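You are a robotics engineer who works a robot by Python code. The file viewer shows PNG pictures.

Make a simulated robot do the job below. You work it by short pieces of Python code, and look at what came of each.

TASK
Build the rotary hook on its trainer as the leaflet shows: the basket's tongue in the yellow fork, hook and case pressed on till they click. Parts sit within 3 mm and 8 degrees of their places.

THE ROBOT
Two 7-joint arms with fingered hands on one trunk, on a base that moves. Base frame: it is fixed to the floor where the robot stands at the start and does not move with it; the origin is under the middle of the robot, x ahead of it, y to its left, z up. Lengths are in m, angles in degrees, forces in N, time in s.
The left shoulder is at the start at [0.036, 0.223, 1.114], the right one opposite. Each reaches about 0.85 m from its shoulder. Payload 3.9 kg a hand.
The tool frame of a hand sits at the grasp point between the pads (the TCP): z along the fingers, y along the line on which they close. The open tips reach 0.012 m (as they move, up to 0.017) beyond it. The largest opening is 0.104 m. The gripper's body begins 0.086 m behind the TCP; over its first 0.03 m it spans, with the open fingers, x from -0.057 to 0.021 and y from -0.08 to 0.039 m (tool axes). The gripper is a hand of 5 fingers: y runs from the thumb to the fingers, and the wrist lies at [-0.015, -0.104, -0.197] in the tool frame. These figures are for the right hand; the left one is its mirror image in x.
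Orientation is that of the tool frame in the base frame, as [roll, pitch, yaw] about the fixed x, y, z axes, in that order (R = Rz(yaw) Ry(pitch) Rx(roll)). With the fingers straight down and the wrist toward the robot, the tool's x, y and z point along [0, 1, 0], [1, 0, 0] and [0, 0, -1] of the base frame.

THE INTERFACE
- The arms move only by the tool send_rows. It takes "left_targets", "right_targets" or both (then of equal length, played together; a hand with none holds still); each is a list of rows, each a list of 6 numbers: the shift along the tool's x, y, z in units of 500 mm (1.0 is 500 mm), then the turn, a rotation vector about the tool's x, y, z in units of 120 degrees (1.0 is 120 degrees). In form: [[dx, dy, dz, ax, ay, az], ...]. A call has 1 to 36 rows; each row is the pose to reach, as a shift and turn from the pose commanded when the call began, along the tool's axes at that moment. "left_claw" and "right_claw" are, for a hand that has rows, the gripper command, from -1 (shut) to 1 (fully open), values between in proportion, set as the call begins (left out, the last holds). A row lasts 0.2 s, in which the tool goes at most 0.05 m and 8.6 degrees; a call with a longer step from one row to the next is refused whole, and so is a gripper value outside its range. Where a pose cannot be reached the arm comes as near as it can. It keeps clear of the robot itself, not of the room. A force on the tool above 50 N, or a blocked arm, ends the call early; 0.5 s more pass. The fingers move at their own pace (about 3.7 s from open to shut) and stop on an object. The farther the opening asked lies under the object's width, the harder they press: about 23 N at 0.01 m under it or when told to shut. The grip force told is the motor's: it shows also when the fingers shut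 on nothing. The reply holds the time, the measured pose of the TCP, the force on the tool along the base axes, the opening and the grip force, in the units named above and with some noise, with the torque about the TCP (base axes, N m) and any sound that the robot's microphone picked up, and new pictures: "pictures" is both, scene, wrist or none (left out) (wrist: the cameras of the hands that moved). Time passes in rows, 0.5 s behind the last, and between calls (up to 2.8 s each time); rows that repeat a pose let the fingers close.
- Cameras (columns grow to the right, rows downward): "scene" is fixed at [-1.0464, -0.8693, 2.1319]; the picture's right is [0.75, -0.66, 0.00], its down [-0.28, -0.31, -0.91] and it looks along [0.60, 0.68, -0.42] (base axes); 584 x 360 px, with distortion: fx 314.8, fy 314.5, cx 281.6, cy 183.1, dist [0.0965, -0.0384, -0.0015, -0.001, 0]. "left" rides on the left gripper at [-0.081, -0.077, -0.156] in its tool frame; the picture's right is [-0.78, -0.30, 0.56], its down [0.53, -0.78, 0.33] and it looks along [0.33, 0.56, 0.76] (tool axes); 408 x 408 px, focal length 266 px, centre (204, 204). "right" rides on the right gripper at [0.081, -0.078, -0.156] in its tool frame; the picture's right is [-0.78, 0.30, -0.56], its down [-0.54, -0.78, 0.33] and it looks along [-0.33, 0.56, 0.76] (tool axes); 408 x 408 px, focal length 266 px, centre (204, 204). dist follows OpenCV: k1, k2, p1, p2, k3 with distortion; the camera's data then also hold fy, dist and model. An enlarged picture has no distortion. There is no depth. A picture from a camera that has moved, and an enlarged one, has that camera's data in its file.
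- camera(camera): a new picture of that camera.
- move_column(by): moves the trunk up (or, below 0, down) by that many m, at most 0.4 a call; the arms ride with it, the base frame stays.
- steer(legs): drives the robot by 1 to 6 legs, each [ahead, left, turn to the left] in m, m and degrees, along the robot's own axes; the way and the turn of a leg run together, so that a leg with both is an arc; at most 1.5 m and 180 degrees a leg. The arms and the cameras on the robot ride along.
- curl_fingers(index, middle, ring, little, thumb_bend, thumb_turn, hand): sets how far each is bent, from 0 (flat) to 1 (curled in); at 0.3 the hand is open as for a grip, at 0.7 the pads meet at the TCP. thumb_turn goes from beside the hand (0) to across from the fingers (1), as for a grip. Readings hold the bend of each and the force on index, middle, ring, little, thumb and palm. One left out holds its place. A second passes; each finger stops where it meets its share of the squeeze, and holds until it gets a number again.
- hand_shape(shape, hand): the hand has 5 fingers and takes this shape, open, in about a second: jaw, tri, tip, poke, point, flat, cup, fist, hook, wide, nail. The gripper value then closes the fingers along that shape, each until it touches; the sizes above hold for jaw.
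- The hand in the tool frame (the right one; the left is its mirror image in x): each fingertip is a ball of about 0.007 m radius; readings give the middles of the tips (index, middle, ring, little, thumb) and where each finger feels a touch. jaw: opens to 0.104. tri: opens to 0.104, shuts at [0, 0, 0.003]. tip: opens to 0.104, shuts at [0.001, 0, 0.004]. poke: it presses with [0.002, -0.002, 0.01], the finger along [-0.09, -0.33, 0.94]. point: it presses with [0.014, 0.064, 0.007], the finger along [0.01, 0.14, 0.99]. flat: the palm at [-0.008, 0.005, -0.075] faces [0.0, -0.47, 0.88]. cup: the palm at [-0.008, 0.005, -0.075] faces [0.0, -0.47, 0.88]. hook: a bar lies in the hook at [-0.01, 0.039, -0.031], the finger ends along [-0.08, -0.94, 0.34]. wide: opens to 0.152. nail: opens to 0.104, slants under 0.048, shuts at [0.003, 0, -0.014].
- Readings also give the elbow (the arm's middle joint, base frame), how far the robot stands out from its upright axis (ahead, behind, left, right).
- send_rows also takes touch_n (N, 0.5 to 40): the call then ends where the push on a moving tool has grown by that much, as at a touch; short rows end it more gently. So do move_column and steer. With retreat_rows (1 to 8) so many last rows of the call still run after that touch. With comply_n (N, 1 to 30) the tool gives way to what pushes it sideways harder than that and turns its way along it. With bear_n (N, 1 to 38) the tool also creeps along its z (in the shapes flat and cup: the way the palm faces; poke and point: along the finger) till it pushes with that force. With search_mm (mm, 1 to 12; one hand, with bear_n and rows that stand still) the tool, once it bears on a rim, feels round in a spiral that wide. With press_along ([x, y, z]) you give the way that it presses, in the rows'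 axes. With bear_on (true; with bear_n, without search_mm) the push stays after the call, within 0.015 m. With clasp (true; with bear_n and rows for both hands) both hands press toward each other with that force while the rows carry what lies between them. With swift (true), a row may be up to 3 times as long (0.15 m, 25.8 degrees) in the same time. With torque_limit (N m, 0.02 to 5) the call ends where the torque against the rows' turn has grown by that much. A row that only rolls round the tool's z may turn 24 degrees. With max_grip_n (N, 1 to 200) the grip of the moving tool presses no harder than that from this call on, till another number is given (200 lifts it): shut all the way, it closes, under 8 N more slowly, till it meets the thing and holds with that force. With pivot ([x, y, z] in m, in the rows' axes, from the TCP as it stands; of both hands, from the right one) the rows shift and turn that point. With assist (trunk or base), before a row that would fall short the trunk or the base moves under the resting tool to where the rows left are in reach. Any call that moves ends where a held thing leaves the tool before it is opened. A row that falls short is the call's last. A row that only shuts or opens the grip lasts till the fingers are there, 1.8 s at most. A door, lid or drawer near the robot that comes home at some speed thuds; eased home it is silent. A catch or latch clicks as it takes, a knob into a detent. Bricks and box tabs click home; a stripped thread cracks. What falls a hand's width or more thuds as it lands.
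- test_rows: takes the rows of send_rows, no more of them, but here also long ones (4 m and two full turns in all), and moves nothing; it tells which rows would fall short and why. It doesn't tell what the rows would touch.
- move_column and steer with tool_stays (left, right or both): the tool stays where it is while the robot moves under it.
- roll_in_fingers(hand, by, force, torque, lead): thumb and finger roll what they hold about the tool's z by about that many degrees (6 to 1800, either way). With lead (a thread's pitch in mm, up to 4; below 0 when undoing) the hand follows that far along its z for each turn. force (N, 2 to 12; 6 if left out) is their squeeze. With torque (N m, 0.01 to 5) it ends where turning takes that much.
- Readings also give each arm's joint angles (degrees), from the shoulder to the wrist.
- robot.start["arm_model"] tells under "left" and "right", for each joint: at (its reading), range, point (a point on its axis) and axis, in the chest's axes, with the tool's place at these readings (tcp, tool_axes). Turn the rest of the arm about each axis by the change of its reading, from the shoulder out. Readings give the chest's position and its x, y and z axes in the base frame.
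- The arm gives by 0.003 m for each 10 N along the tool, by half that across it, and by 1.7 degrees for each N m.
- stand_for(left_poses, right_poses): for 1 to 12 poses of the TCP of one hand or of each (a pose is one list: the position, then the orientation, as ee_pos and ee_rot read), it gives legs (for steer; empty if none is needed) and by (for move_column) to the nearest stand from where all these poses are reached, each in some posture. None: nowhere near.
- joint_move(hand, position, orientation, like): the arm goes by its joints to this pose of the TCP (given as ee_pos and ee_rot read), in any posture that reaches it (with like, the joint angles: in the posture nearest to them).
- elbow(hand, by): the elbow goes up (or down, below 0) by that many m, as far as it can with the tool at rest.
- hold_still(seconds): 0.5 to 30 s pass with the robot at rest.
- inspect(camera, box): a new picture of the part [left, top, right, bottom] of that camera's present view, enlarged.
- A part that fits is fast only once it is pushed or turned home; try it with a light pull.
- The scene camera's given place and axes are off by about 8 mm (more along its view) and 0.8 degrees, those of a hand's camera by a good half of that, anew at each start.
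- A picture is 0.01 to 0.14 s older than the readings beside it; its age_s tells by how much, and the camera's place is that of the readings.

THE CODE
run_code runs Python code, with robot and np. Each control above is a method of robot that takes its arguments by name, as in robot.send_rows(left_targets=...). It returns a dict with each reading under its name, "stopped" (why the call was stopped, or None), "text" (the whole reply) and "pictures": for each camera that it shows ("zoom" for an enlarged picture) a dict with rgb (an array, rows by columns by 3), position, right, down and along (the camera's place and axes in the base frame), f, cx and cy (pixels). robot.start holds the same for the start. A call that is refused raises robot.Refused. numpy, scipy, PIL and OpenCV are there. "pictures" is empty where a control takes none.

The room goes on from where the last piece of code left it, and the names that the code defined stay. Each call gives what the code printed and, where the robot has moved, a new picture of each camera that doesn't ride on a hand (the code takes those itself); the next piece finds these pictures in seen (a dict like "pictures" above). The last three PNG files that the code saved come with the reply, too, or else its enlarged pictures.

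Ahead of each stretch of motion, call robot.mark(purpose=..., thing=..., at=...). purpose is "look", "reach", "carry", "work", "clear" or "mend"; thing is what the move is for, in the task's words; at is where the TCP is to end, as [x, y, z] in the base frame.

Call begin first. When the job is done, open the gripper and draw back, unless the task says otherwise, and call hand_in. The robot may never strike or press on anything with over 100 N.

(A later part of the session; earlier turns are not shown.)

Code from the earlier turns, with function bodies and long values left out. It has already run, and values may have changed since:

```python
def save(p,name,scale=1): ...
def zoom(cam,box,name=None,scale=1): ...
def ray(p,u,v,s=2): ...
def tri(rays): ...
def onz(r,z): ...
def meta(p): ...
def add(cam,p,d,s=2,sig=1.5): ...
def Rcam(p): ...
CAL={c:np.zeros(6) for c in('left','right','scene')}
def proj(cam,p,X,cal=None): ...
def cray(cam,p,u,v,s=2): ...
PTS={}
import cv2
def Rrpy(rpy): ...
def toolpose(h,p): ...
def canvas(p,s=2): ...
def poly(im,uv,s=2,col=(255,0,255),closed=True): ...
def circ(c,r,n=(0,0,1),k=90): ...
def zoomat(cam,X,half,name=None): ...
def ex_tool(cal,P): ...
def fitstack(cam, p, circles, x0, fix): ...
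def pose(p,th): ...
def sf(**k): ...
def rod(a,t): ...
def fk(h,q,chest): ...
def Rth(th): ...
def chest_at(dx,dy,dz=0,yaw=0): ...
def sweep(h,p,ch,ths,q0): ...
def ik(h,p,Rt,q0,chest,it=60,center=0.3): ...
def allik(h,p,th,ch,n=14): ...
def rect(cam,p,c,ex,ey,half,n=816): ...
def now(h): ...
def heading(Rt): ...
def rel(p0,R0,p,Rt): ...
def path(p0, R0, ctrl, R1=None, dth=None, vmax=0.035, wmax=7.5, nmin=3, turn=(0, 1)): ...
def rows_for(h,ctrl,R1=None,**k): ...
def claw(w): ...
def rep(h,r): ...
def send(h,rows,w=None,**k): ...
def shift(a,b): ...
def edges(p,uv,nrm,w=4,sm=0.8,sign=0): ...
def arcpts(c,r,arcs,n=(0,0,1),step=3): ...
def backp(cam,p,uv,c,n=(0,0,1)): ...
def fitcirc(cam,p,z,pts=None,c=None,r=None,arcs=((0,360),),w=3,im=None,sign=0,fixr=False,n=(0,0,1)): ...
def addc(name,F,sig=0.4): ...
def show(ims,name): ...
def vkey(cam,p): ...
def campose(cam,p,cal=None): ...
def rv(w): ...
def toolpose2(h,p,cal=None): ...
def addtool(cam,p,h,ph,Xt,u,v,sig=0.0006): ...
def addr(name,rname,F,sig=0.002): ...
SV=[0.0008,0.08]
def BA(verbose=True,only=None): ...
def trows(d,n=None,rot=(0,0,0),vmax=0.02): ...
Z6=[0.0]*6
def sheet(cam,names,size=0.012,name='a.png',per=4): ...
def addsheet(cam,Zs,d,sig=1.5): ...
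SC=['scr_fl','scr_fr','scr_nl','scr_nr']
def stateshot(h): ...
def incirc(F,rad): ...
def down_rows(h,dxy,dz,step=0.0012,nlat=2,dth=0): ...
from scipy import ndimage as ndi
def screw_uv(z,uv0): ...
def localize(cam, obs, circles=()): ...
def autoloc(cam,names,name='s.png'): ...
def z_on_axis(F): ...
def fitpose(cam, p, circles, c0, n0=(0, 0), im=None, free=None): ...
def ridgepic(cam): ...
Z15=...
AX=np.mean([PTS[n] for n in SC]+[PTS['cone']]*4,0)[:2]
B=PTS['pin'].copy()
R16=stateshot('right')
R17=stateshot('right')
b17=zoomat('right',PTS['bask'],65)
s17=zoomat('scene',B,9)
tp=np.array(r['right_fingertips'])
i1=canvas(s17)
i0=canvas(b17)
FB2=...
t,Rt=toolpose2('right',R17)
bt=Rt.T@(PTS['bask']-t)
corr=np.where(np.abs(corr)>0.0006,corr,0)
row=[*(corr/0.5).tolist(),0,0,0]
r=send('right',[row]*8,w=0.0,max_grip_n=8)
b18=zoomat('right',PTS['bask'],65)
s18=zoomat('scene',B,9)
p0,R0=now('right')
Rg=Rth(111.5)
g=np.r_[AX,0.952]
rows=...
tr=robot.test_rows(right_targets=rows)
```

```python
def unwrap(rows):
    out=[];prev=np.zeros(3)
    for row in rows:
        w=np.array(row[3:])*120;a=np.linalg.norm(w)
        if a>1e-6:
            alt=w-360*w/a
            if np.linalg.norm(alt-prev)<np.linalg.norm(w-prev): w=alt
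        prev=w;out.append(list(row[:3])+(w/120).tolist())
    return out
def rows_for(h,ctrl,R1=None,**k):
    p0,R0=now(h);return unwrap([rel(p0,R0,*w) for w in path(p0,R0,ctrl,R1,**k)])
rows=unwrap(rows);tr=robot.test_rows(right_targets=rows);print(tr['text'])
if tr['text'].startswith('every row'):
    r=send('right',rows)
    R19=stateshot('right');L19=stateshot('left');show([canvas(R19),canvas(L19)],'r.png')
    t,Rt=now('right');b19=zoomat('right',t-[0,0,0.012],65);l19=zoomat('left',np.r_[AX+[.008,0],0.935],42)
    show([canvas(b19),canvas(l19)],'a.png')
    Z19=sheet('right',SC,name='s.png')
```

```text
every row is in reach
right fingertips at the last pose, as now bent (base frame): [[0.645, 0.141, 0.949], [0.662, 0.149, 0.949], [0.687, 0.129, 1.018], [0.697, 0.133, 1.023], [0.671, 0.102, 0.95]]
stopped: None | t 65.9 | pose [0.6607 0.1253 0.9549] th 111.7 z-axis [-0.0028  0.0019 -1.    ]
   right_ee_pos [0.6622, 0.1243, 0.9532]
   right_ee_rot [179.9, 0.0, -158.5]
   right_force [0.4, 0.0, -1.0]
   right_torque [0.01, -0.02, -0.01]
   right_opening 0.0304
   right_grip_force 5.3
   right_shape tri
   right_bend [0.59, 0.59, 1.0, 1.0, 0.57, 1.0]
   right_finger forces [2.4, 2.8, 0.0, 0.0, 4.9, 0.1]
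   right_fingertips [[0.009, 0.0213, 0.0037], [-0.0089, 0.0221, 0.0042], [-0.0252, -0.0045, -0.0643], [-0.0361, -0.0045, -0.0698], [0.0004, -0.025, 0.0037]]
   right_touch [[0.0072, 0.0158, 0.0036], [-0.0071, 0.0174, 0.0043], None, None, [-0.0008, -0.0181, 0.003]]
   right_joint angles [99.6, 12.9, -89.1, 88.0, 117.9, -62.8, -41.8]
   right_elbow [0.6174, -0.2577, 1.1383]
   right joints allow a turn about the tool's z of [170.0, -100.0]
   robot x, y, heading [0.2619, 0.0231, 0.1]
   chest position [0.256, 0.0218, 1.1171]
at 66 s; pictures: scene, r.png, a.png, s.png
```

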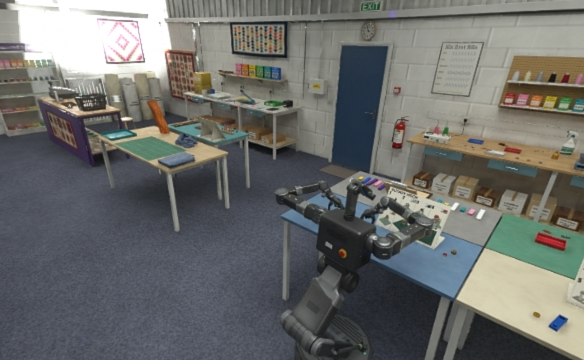

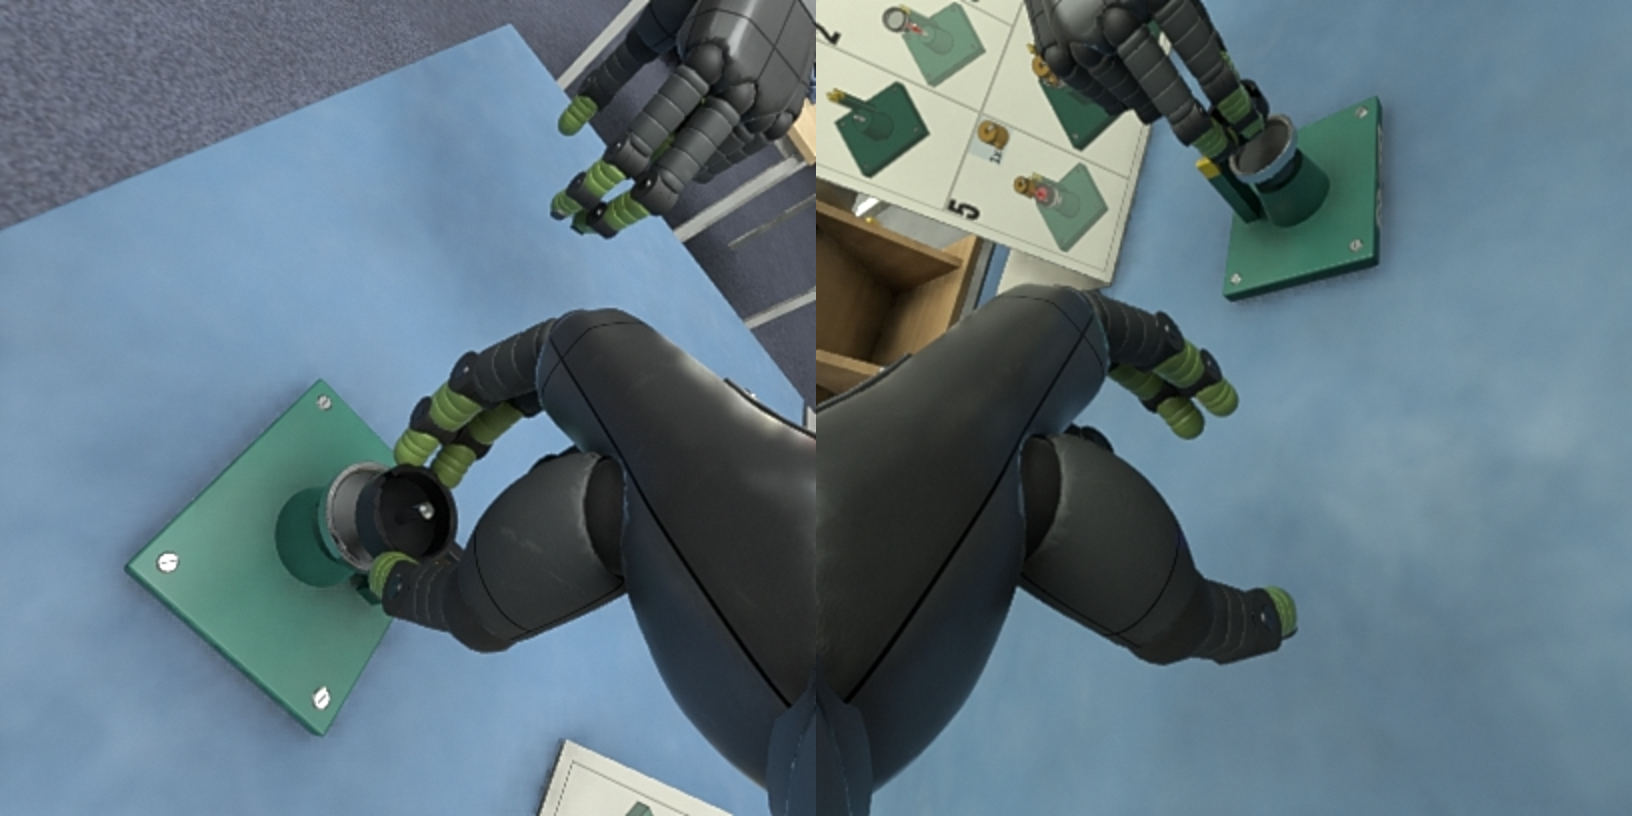

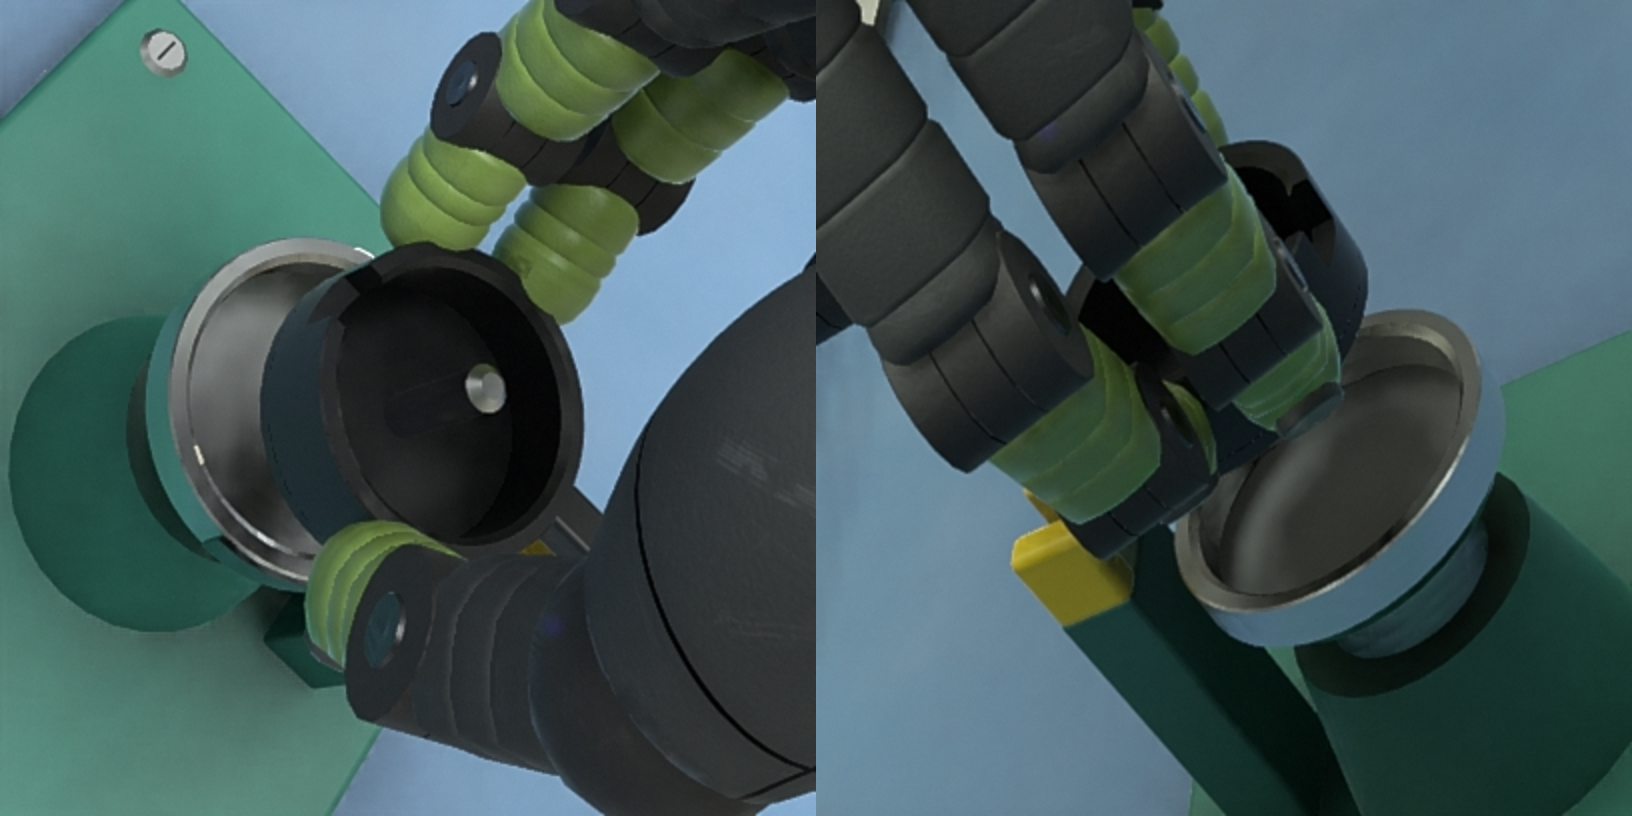

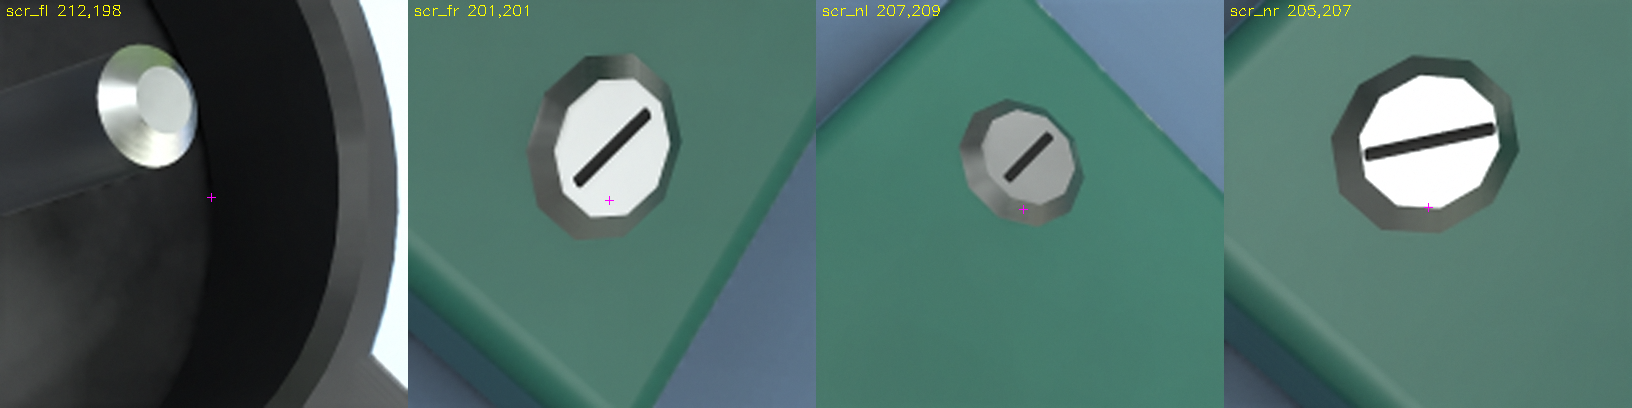

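```python
addsheet('right',Z19,{'scr_fr':(612,148),'scr_nl':(1028.5,157),'scr_nr':(1429.5,141.5)})
SV[0]=0.001
BA(only=['cone','hookT','bob','case']+SC)
AX=np.mean([PTS[n] for n in SC]+[PTS['cone']]*4,0)[:2];ZH=PTS['cone'][2]+0.0227;print(AX,ZH)
def leftloc():
    # the left camera rests: track its screws against the reference sheet
    obs=[]
    for n,(u0,v0) in {'scr_fl':(200.5,198.5),'scr_nl':(1016.5-816,201.5),'scr_nr':(1418.5-1224,205.5)}.items():
        z0=Z15[n];k=z0['f']/265.6;x0=round(204-z0['cx']/k);y0=round(204-z0['cy']/k);w=round(408/k)
        z=zoom('left',[x0,y0,x0+w,y0+w]);g=lambda p:cv2.GaussianBlur(cv2.cvtColor(p['rgb'].astype(np.uint8),cv2.COLOR_RGB2GRAY).astype(np.float32),(0,0),1)
        a,b=int(u0)-65,int(v0)-65;m=cv2.matchTemplate(g(z),g(z0)[b:b+130,a:a+130],cv2.TM_CCOEFF_NORMED);_,cc,_,loc=cv2.minMaxLoc(m)
        if cc>0.7: obs.append((z,n,u0+loc[0]-a,v0+loc[1]-b))
        else: print('lost',n,cc)
    localize('left',obs)
leftloc()
def basket_lines(c,a):
    e1=np.array([np.cos(np.radians(a)),np.sin(np.radians(a)),0]);e2=np.cross([0,0,1],e1);Z=np.array([0,0,1.])
    Ls=[circ(c,.0187),circ(c-Z*.0138,.0187),circ(c+Z*.0063,.0014)]
    Ls.append(np.array([c+e1*.0185+e2*.0025,c+e1*.0376+e2*.0025,c+e1*.0376-e2*.0025,c+e1*.0185-e2*.0025]))
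    Ls.append(np.array([c-e1*.0182+e2*.0043,c-e1*.0182+e2*.0043-Z*.0045,c-e1*.0182-e2*.0043-Z*.0045,c-e1*.0182-e2*.0043]))
    return Ls
t,Rt=toolpose2('right',R19)
bz=zoomat('right',t-[0,0,0.004],42);lz=zoomat('left',t-[0,0,0.008],26)
i0=canvas(bz);F=fitcirc('right',bz,t[2]-0.0012,c=t,r=.0187,arcs=((20,165),(205,250)),im=i0,w=4);cB=F['c'];print('in tool',Rt.T@(cB-t),'offset to axis',AX-cB[:2])
i1=canvas(lz)
gam=lambda im:(255*(im/255.)**0.6).astype(np.uint8)
i0=gam(canvas(bz));i1=gam(i1)
for Ln in basket_lines(cB,6.4): poly(i0,proj('right',bz,Ln));poly(i1,proj('left',lz,Ln))
poly(i0,proj('right',bz,circ(np.r_[AX,ZH],.0222)),col=(0,255,255));poly(i1,proj('left',lz,circ(np.r_[AX,ZH],.0222)),col=(0,255,255))
show([i0,i1],'a.png')
```

```text
left [-1.1  4.2  2.5] [0.09 0.1  0.  ] sd [0.4 0.4 0.8]
right [-4.  -0.1 -4. ] [ 0.66 -0.15  0.46] sd [0.6 0.6 0.8]
scene [7.5 2.1 2.5] [-0.11  0.47 -0.54] sd [3.8 3.7 3.2]
('left', array([ 0.4152, -0.0045,  1.2917])) [ 0.1  0.4 -0.1] [-0.    0.03 -0.07] sd [0.6 0.6 0.6]
('right', array([ 0.3255, -0.2185,  1.3452])) [0.6 0.6 0.3] [ 0.02 -0.07  0.02] sd [0.7 0.8 0.8]
('left', array([ 0.444 , -0.106 ,  1.0881])) [-1.1  1.   1.2] [0.02 0.03 0.05] sd [0.4 0.6 0.5]
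('left', array([ 0.444 , -0.1025,  1.0367])) [-0.5  0.8 -1.1] [ 0.02 -0.01  0.01] sd [0.5 0.6 0.5]
('left', array([0.5238, 0.1545, 1.14  ])) [ 0.6 -0.6 -1. ] [0.06 0.06 0.11] sd [0.4 0.4 0.5]
('left', array([0.5242, 0.1546, 1.1387])) [-0.5 -0.4  0.7] [-0.11 -0.05 -0.01] sd [0.5 0.5 0.5]
('right', array([ 0.5864, -0.1977,  1.3448])) [-1.4 -0.2  1. ] [ 0.    0.01 -0.06] sd [0.8 0.7 0.7]
('left', array([0.5857, 0.2084, 1.0948])) [-0.1 -0.2  0.3] [-0.03 -0.02 -0.04] sd [0.5 0.5 0.4]
('left', array([0.4788, 0.3673, 1.1332])) [-0.5 -0.1  0.3] [-0.  0. -0.] sd [0.7 0.7 0.6]
('left', array([0.5873, 0.2106, 1.0798])) [-0.7 -0.1  0.6] [-0.01  0.01 -0.03] sd [0.5 0.5 0.4]
('left', array([0.574 , 0.1988, 1.078 ])) [0.5 0.2 0.2] [-0.01 -0.01  0.01] sd [0.4 0.5 0.4]
('right', array([ 0.7495, -0.2507,  1.1016])) [ 0.6  0.5 -1.3] [ 0.03 -0.03 -0.  ] sd [0.7 0.6 0.7]
('right', array([ 0.7504, -0.2504,  1.0325])) [ 0.4 -0.6 -0.1] [-0.01 -0.    0.  ] sd [0.6 0.6 0.6]
('right', array([0.6146, 0.023 , 1.1108])) [ 1.6 -1.1 -1.1] [-0.04 -0.03  0.01] sd [0.7 0.7 0.7]
bob [ 0.8604 -0.3268  0.8719] [0.8 0.7 0.8]
case [ 0.9257 -0.3524  0.8802] [0.9 0.8 0.8]
cone [0.6593 0.1271 0.9006] [0.5 0.4 0.6]
hookT [0.6595 0.1268 0.9231] [0.6 0.6 0.7]
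scr_fl [0.6971 0.1854 0.8734] [0.6 0.5 0.6]
scr_fr [0.7091 0.0783 0.8734] [0.6 0.5 0.6]
scr_nl [0.6098 0.1757 0.8734] [0.6 0.5 0.6]
scr_nr [0.6217 0.0686 0.8734] [0.5 0.4 0.6]
{'hook_c': np.float64(20.08), 'hook_o': np.float64(22.19), 'bask': np.float64(18.66)}
rms 0.37 cost 44.2 tool res [-0.5  0.7 -0.6  0.5  0.7  0.5  0.5  0.5  0.6  0.2 -0.6  0.6  0.7 -0.7 -0.6 -1.2  0.1 -0.2  0.5 -0.2 -0.4 -0.1  0.4 -0.3 -0.4  0.6  0.1  0.4  0.
 -0.6  1.7 -0.1  0.4  0.4 -1.   0.2  1.5 -0.2]
[0.6593 0.127 ] 0.9232859976460958
view [-0.54 -0.37 -0.11] [ 0.    0.   -0.02] res [-0.1 -0.1  0.2 -0.  -0.   0.1]
circle [0.6631 0.1239 0.9525] r 0.01866 med 0.054
in tool [-0.0006 -0.0004  0.0012] offset to axis [-0.0038  0.0031]
at 66 s; pictures: a.png
```

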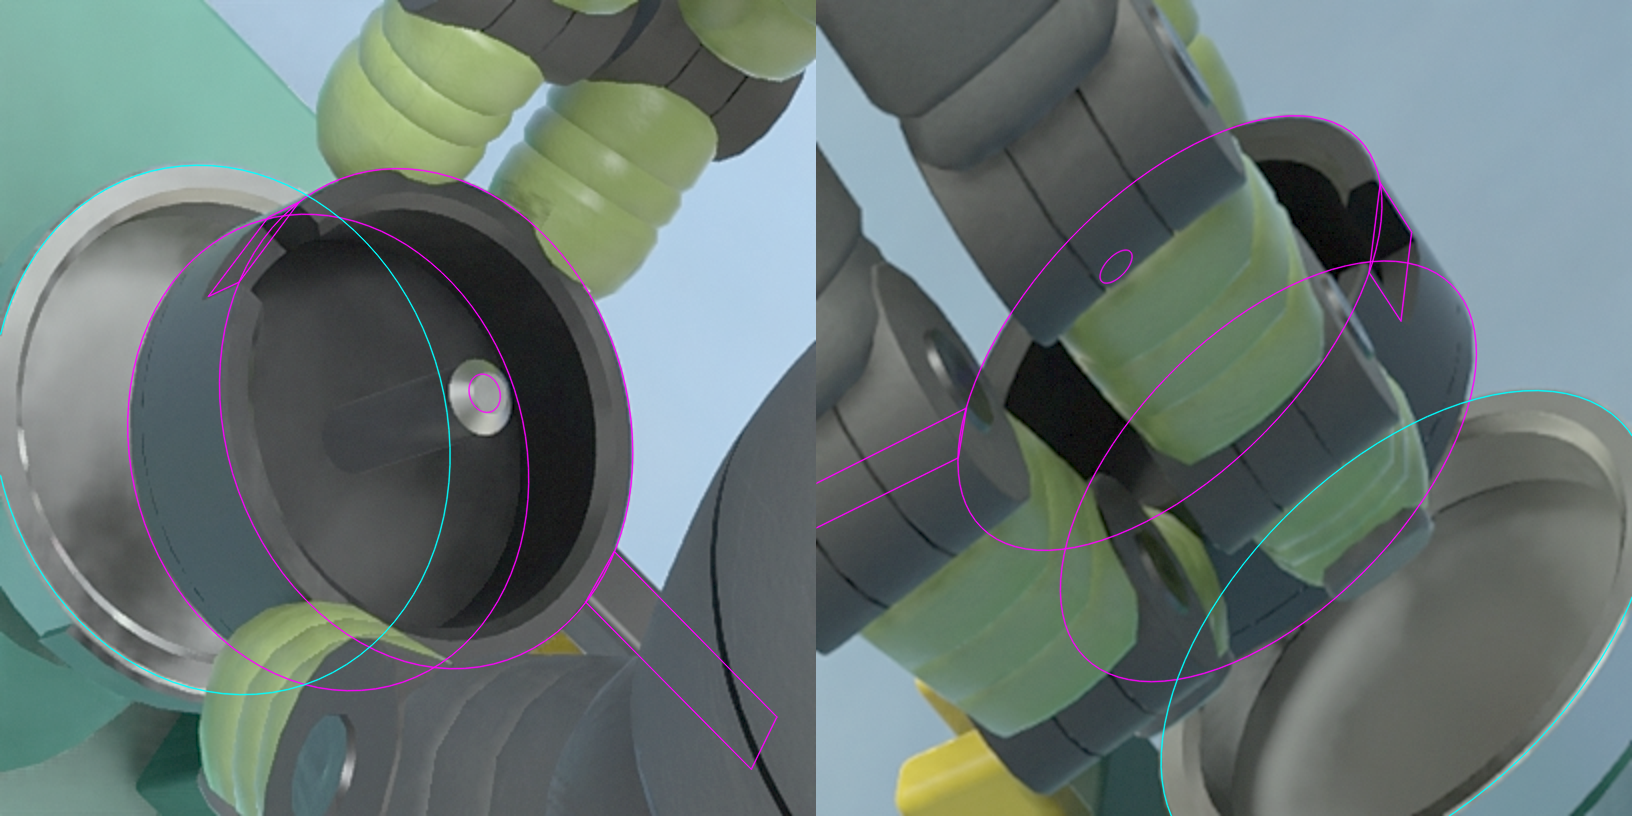

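```python
RS=['scr_fr','scr_nl','scr_nr']
r=send('right',down_rows('right',AX-cB[:2],0.012,step=0.004,nlat=2,dth=-0.4))
def check_basket(zt=0.0012):
    R_=stateshot('right');autoloc('right',RS);leftloc();t,Rt=toolpose2('right',R_)
    bz=zoomat('right',t-[0,0,0.004],42);lz=zoomat('left',t+[0.008,0,-0.008],34)
    F=fitcirc('right',bz,t[2]-zt,c=t+Rt@[-0.0006,-0.0004,0],r=.0187,arcs=((20,165),(205,250)),w=3);cB=F['c'];print('in tool',Rt.T@(cB-t),'offset to axis',AX-cB[:2],'bottom over rim',cB[2]-.0138-ZH)
    i0=gam(canvas(bz));i1=gam(canvas(lz))
    for Ln in basket_lines(cB,6.4): poly(i0,proj('right',bz,Ln));poly(i1,proj('left',lz,Ln))
    show([i0,i1],'a.png');return cB
cB=check_basket()
```

```text
stopped: None | t 66.9 | pose [0.6556 0.127  0.9412] th 111.1 z-axis [-0.003  -0.0004 -1.    ]
   right_ee_pos [0.6578, 0.1274, 0.9403]
   right_ee_rot [180.0, -0.1, -158.9]
   right_force [0.1, -0.4, -0.3]
   right_torque [-0.01, -0.04, -0.01]
   right_opening 0.0304
   right_grip_force 5.5
   right_shape tri
   right_bend [0.59, 0.59, 1.0, 1.0, 0.57, 1.0]
   right_finger forces [2.4, 2.7, 0.0, 0.0, 4.8, 0.1]
   right_fingertips [[0.009, 0.0213, 0.0037], [-0.0089, 0.0221, 0.0042], [-0.0252, -0.0045, -0.0643], [-0.0361, -0.0045, -0.0698], [0.0004, -0.025, 0.0037]]
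   right_touch [[0.0071, 0.0155, 0.004], [-0.0073, 0.017, 0.0041], None, None, [-0.0006, -0.0191, 0.0028]]
   right_joint angles [99.4, 12.9, -90.9, 89.4, 117.3, -60.4, -40.8]
   right_elbow [0.618, -0.2561, 1.1359]
   right joints allow a turn about the tool's z of [170.0, -110.0]
   robot x, y, heading [0.2619, 0.0231, 0.1]
   chest position [0.2565, 0.0221, 1.1169]
view [ 2.24 -0.47  0.01] [0.07 0.01 0.03] res [-0.3 -1.   1.2 -0.3 -0.3  3.2]
view [-0.42 -0.22 -0.15] [-0.01  0.02 -0.04] res [ 0.2 -0.  -0.2  0.1  0.1 -0.1]
circle [0.6584 0.1266 0.9402] r 0.01862 med 0.036
in tool [-0.0006 -0.0004  0.0012] offset to axis [0.001  0.0004] bottom over rim 0.0030596610124056234
at 67 s; pictures: scene, s.png, a.png
```

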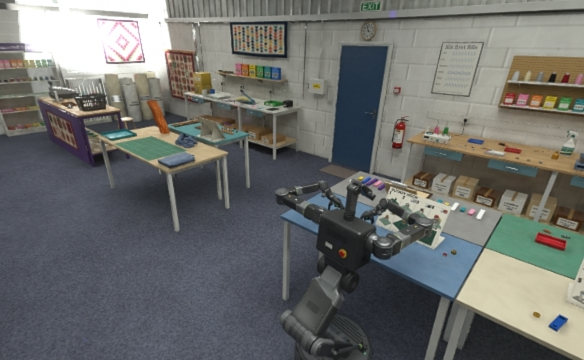

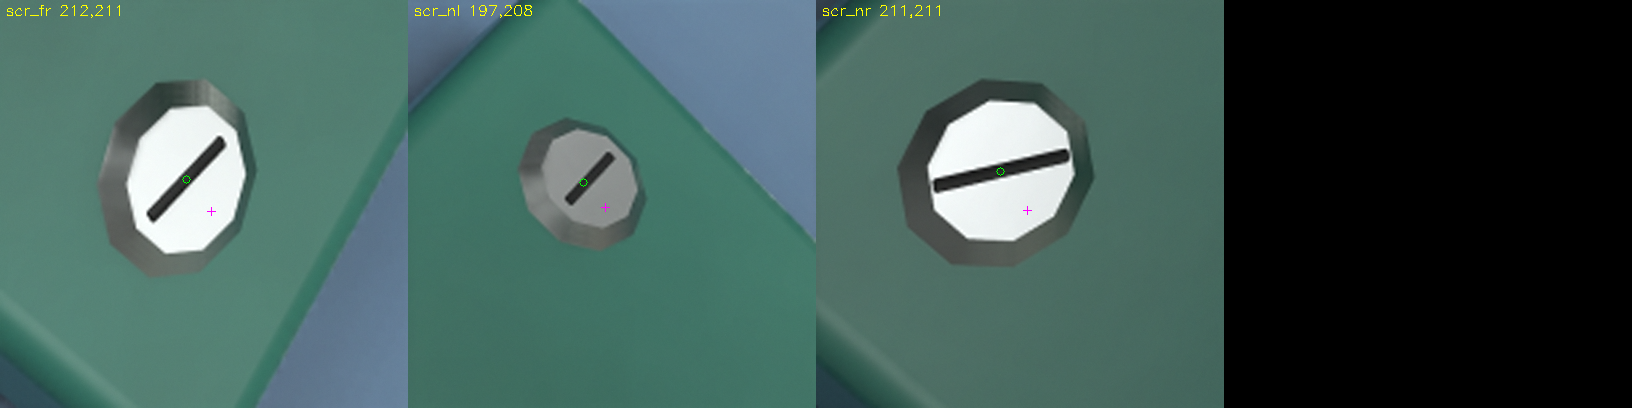

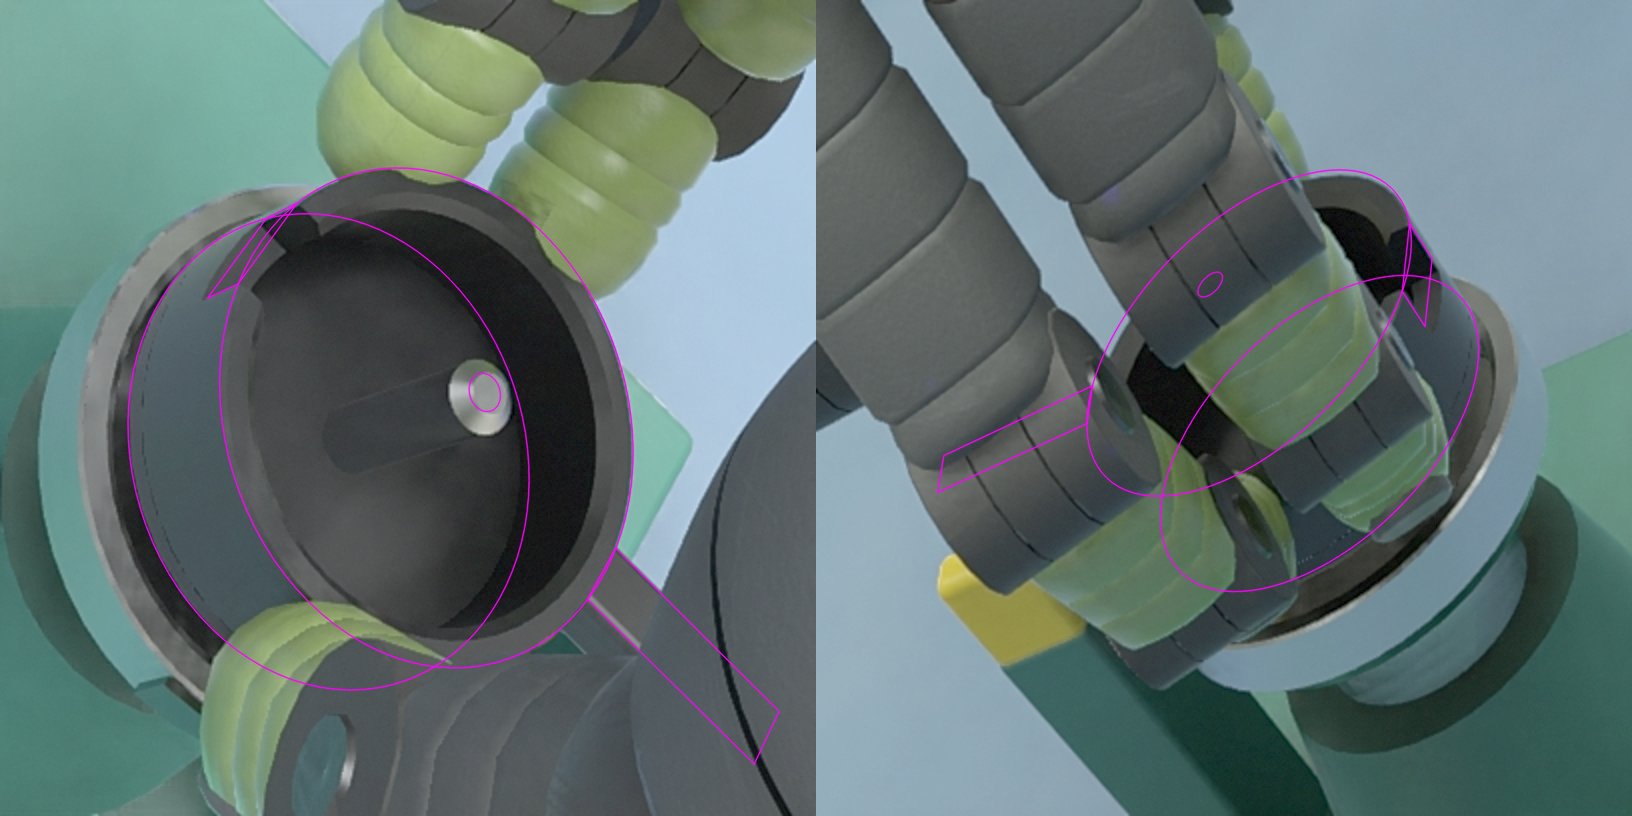

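```python
def screw_uv(z,uv0):
    g=z['rgb'].astype(np.uint8).min(2);g=cv2.GaussianBlur(g,(0,0),1)
    bh=cv2.morphologyEx(g,cv2.MORPH_BLACKHAT,cv2.getStructuringElement(cv2.MORPH_ELLIPSE,(27,27))).astype(float)
    yy,xx=np.mgrid[:g.shape[0],:g.shape[1]];bh[np.hypot(xx-uv0[0],yy-uv0[1])>150]=0
    lab,n=ndi.label(bh>0.55*bh.max());k=np.argmax(ndi.sum(bh,lab,range(1,n+1)))+1
    (u,v),(a,b),_=cv2.minAreaRect(np.argwhere(lab==k)[:,::-1].astype(np.float32))
    return np.array([u+.5,v+.5]) if max(a,b)>3.5*min(a,b) else None
cB=check_basket()
```

```text
view [ 2.29 -0.21 -0.35] [-0.01 -0.03  0.12] res [ 0.1 -0.2 -0.2 -0.2  0.1  0.4]
view [-0.42 -0.22 -0.15] [-0.01  0.02 -0.04] res [ 0.2 -0.  -0.2  0.1  0.1 -0.1]
circle [0.6584 0.1267 0.9397] r 0.01862 med 0.045
in tool [-0.0006 -0.0004  0.0012] offset to axis [0.0009 0.0004] bottom over rim 0.002586333848001554
at 67 s; pictures: s.png, a.png
```

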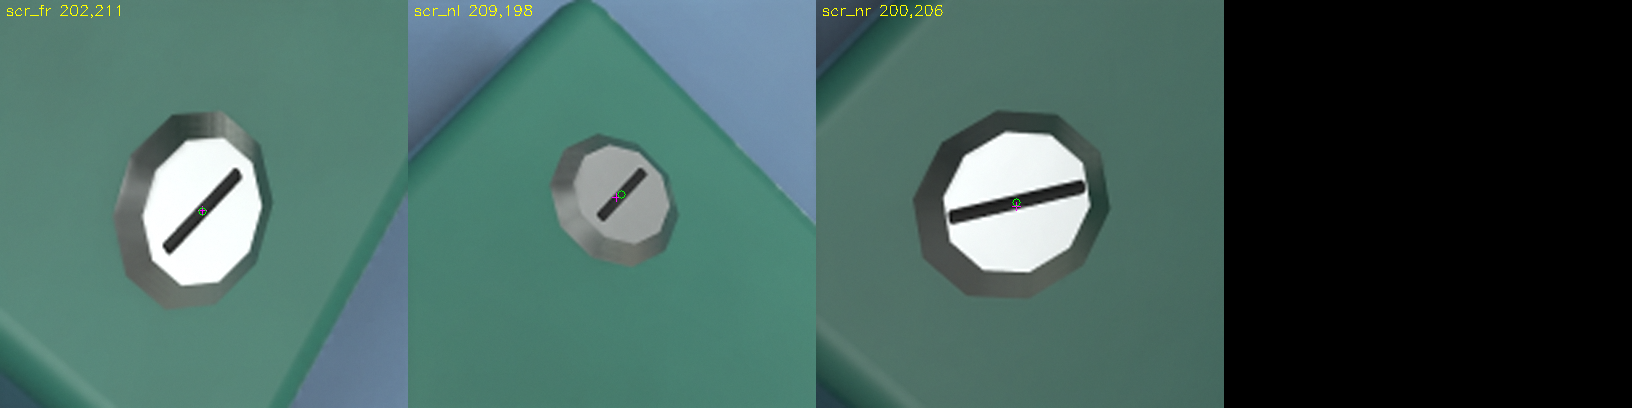

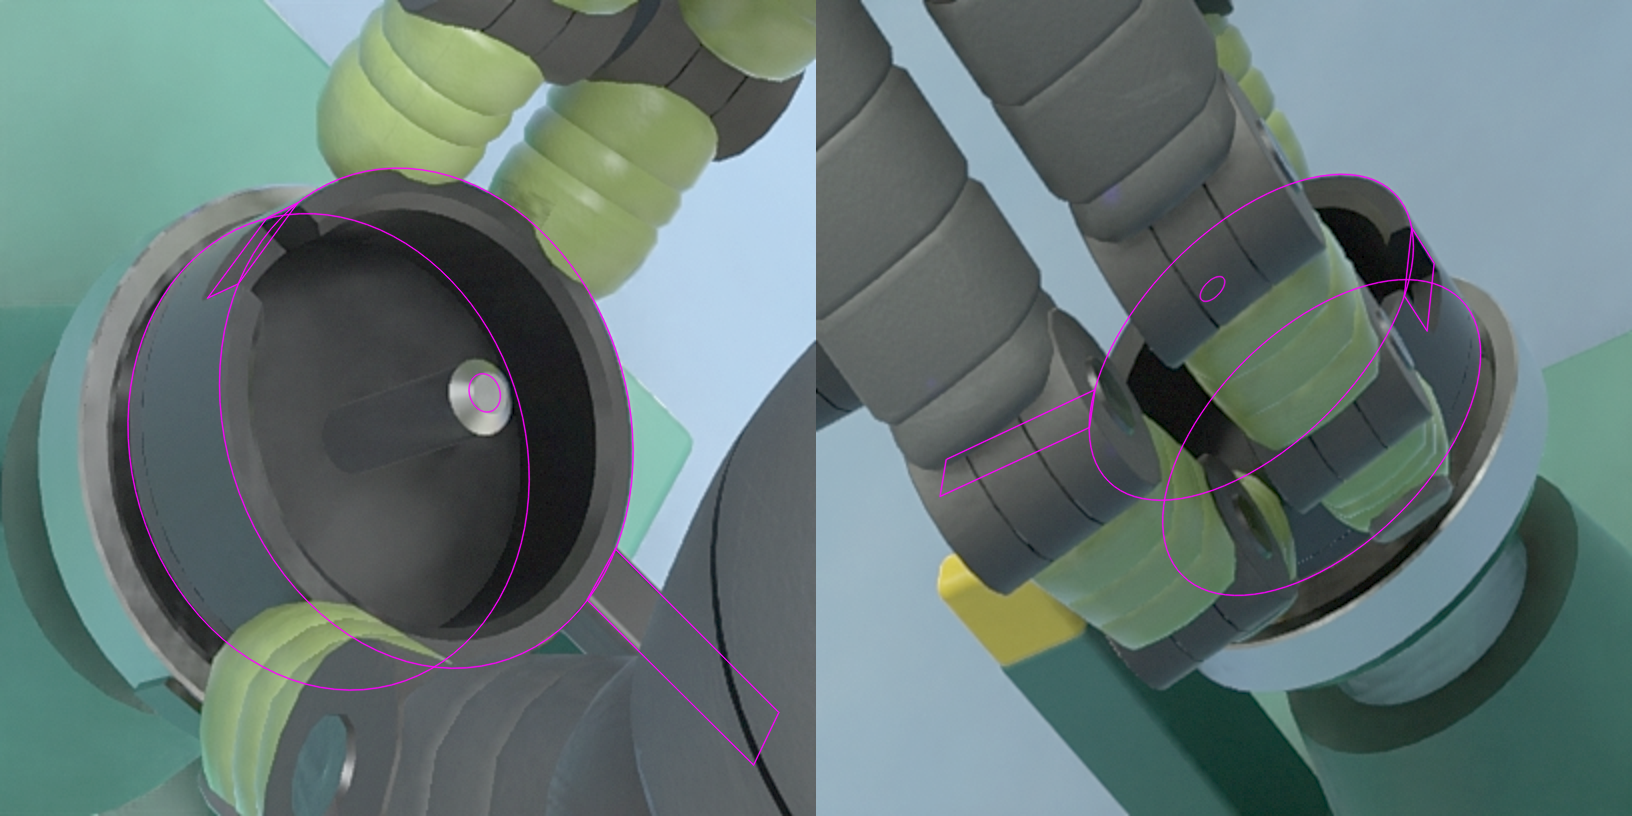

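```python
r=send('right',down_rows('right',AX-cB[:2],0.0086,step=0.0012,nlat=1),touch_n=2.5)
cB=check_basket()
```

```text
stopped: stopped in row 8 (right hand): the force on the tool changed by as much as was asked; the commanded pose now lies on the row's line, as far along as the tool got | t 69.2 | pose [0.6582 0.1287 0.9359] th 111.1 z-axis [-0.0018  0.0019 -1.    ]
   right_ee_pos [0.6584, 0.1282, 0.9359]
   right_ee_rot [179.9, -0.1, -159.0]
   right_force [0.4, -0.2, 1.0]
   right_torque [0.02, 0.03, -0.01]
   right_opening 0.0302
   right_grip_force 6.8
   right_shape tri
   right_bend [0.59, 0.59, 1.0, 1.0, 0.57, 1.0]
   right_finger forces [2.6, 4.4, 0.1, 0.1, 6.2, 0.1]
   right_fingertips [[0.009, 0.0213, 0.0037], [-0.0094, 0.0214, 0.0042], [-0.0252, -0.0045, -0.0643], [-0.0361, -0.0045, -0.0698], [0.0004, -0.025, 0.0037]]
   right_touch [[0.0088, 0.0155, 0.0031], [-0.0075, 0.0173, 0.0055], None, None, [0.0002, -0.02, 0.003]]
   right_joint angles [98.7, 12.7, -91.0, 89.0, 116.8, -60.1, -41.1]
   right_elbow [0.619, -0.2557, 1.132]
   right joints allow a turn about the tool's z of [180.0, -110.0]
   robot x, y, heading [0.2619, 0.0231, 0.1]
   chest position [0.2564, 0.0221, 1.1169]
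   stopped in row 8 (right hand) the force on the tool changed by as much as was asked; the commanded pose now lies on the row's line, as far along as the tool got
view [ 0.61 -0.8  -0.6 ] [-0.01  0.01  0.03] res [-0.3 -0.  -0.1 -0.4  0.4  0.4]
view [-0.51 -0.19 -0.09] [-0.01  0.01 -0.02] res [ 0.  -0.1  0.1  0.1 -0.  -0. ]
circle [0.6593 0.1275 0.9341] r 0.01863 med 0.043
in tool [-0.0004 -0.0006  0.0012] offset to axis [ 0.     -0.0005] bottom over rim -0.0029974899647066122
at 69 s; pictures: scene, s.png, a.png
```

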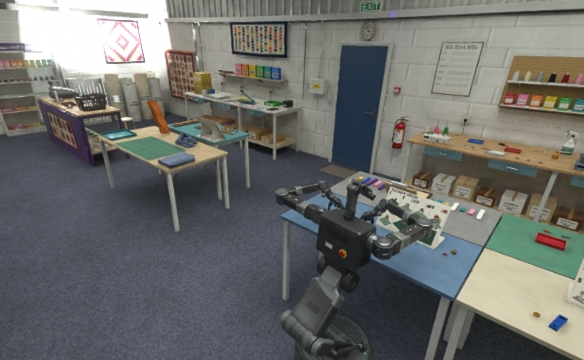

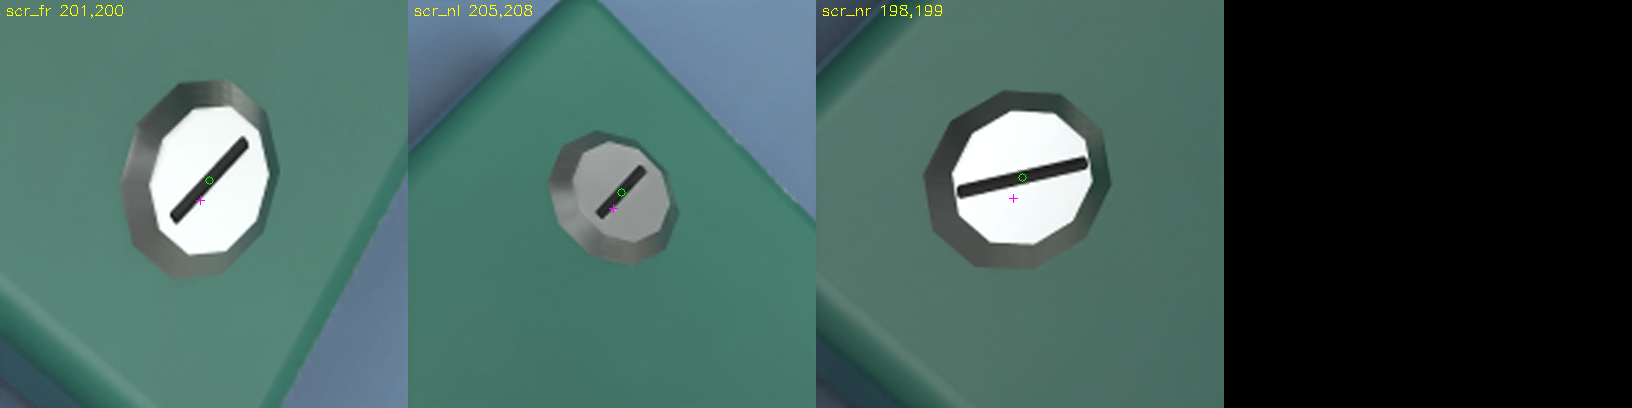

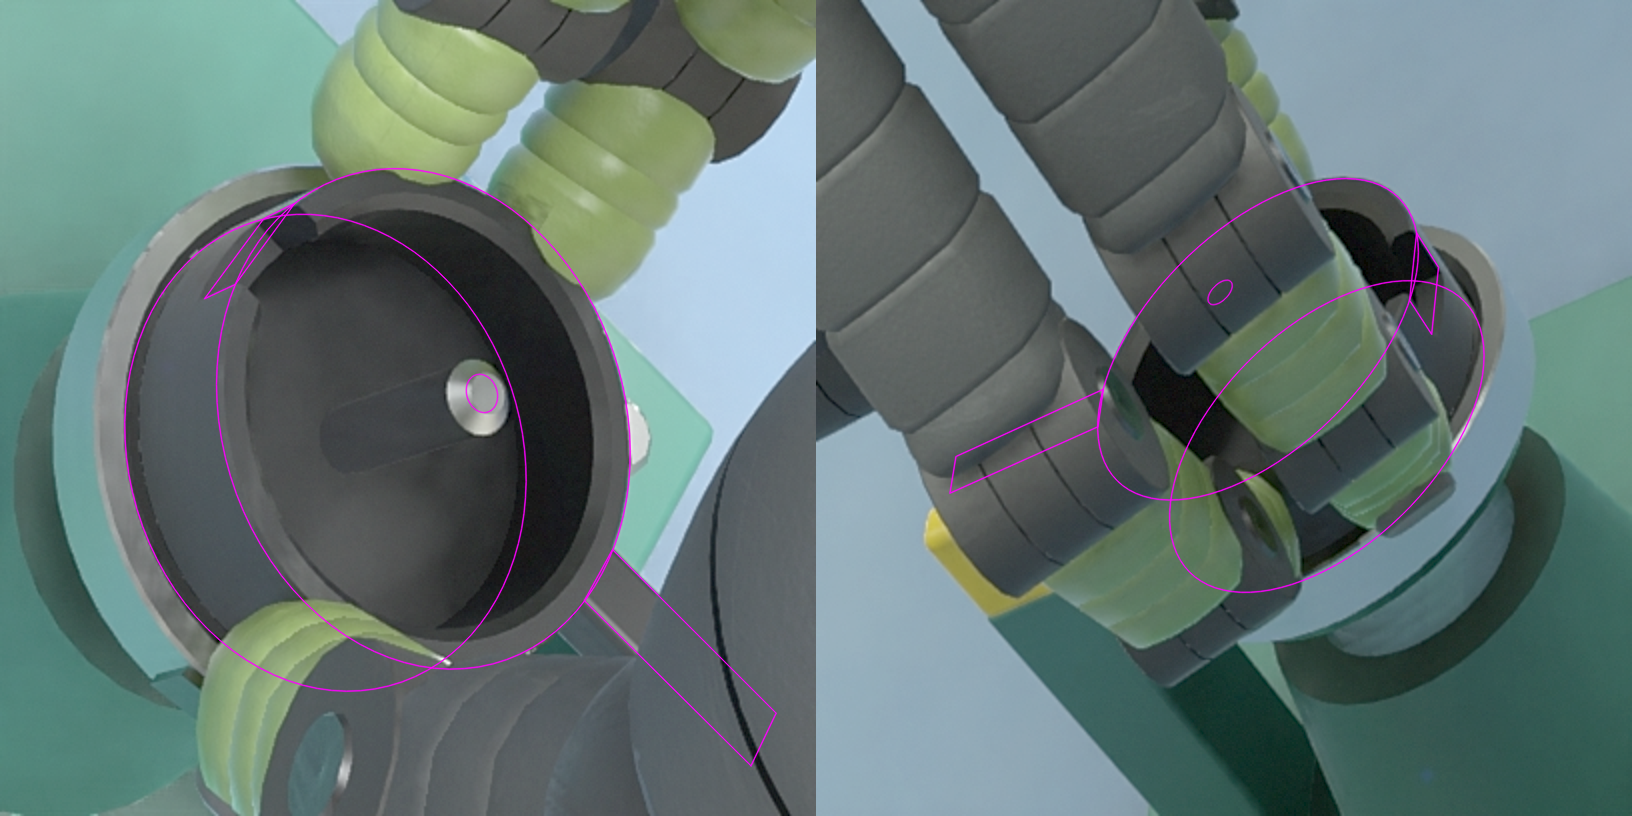

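```python
robot.mark(purpose='clear',thing='basket',at=[0.659,0.127,0.938])
r=send('right',[Z6]*3+[[0,0,-0.001/0.5,0,0,0],[0,0,-0.003/0.5,0,0,0]],w=0.048)
def check_seated():
    R_=stateshot('right');autoloc('right',RS);leftloc()
    bz=zoomat('right',np.r_[AX,0.928],50);lz=zoomat('left',np.r_[AX+[.008,0],0.925],34)
    F=fitcirc('right',bz,ZH+0.0077,c=AX,r=.0187,arcs=((20,165),(205,250)),w=5);cB=F['c'];print('offset to axis',AX-cB[:2],z_on_axis(F))
    i0=gam(canvas(bz));i1=gam(canvas(lz))
    for Ln in basket_lines(np.r_[AX,ZH+0.0077],6.4): poly(i0,proj('right',bz,Ln));poly(i1,proj('left',lz,Ln))
    show([i0,i1],'a.png')
check_seated()
```

```text
stopped: None | t 71.5 | pose [0.6575 0.1287 0.9382] th 111.1 z-axis [-0.0025  0.0011 -1.    ]
   right_ee_pos [0.6592, 0.127, 0.9376]
   right_ee_rot [180.0, -0.1, -158.9]
   right_force [-0.4, 0.1, -0.7]
   right_torque [-0.03, -0.01, 0.0]
   right_opening 0.0473
   right_grip_force 0.1
   right_shape tri
   right_bend [0.51, 0.51, 0.95, 0.96, 0.52, 1.0]
   right_finger forces [0.0, 0.1, 0.0, 0.1, 0.0, 0.0]
   right_fingertips [[0.0094, 0.0312, 0.004], [-0.0082, 0.0308, 0.0043], [-0.0254, -0.0078, -0.0559], [-0.0366, -0.0079, -0.0631], [-0.0002, -0.0315, 0.0031]]
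   right_joint angles [98.9, 12.8, -90.7, 89.1, 116.9, -60.4, -41.0]
   right_elbow [0.6194, -0.2597, 1.1356]
   right joints allow a turn about the tool's z of [180.0, -110.0]
   robot x, y, heading [0.2619, 0.0231, 0.1]
   chest position [0.2564, 0.0222, 1.1169]
view [ 1.37 -1.31  0.06] [-0.02 -0.02  0.13] res [ 0.  -0.1 -0.3 -0.3  0.2  0.4]
lost scr_nl 0.6547396779060364
view [-0.39 -0.34 -0.22] [ 0.01  0.01 -0.02] res [-0.  -0.1  0.1  0.1]
circle [0.6595 0.1274 0.931 ] r 0.01881 med 0.038
offset to axis [-0.0001 -0.0004] [0.6593 0.1271 0.9315]
at 72 s; pictures: scene, s.png, a.png
```

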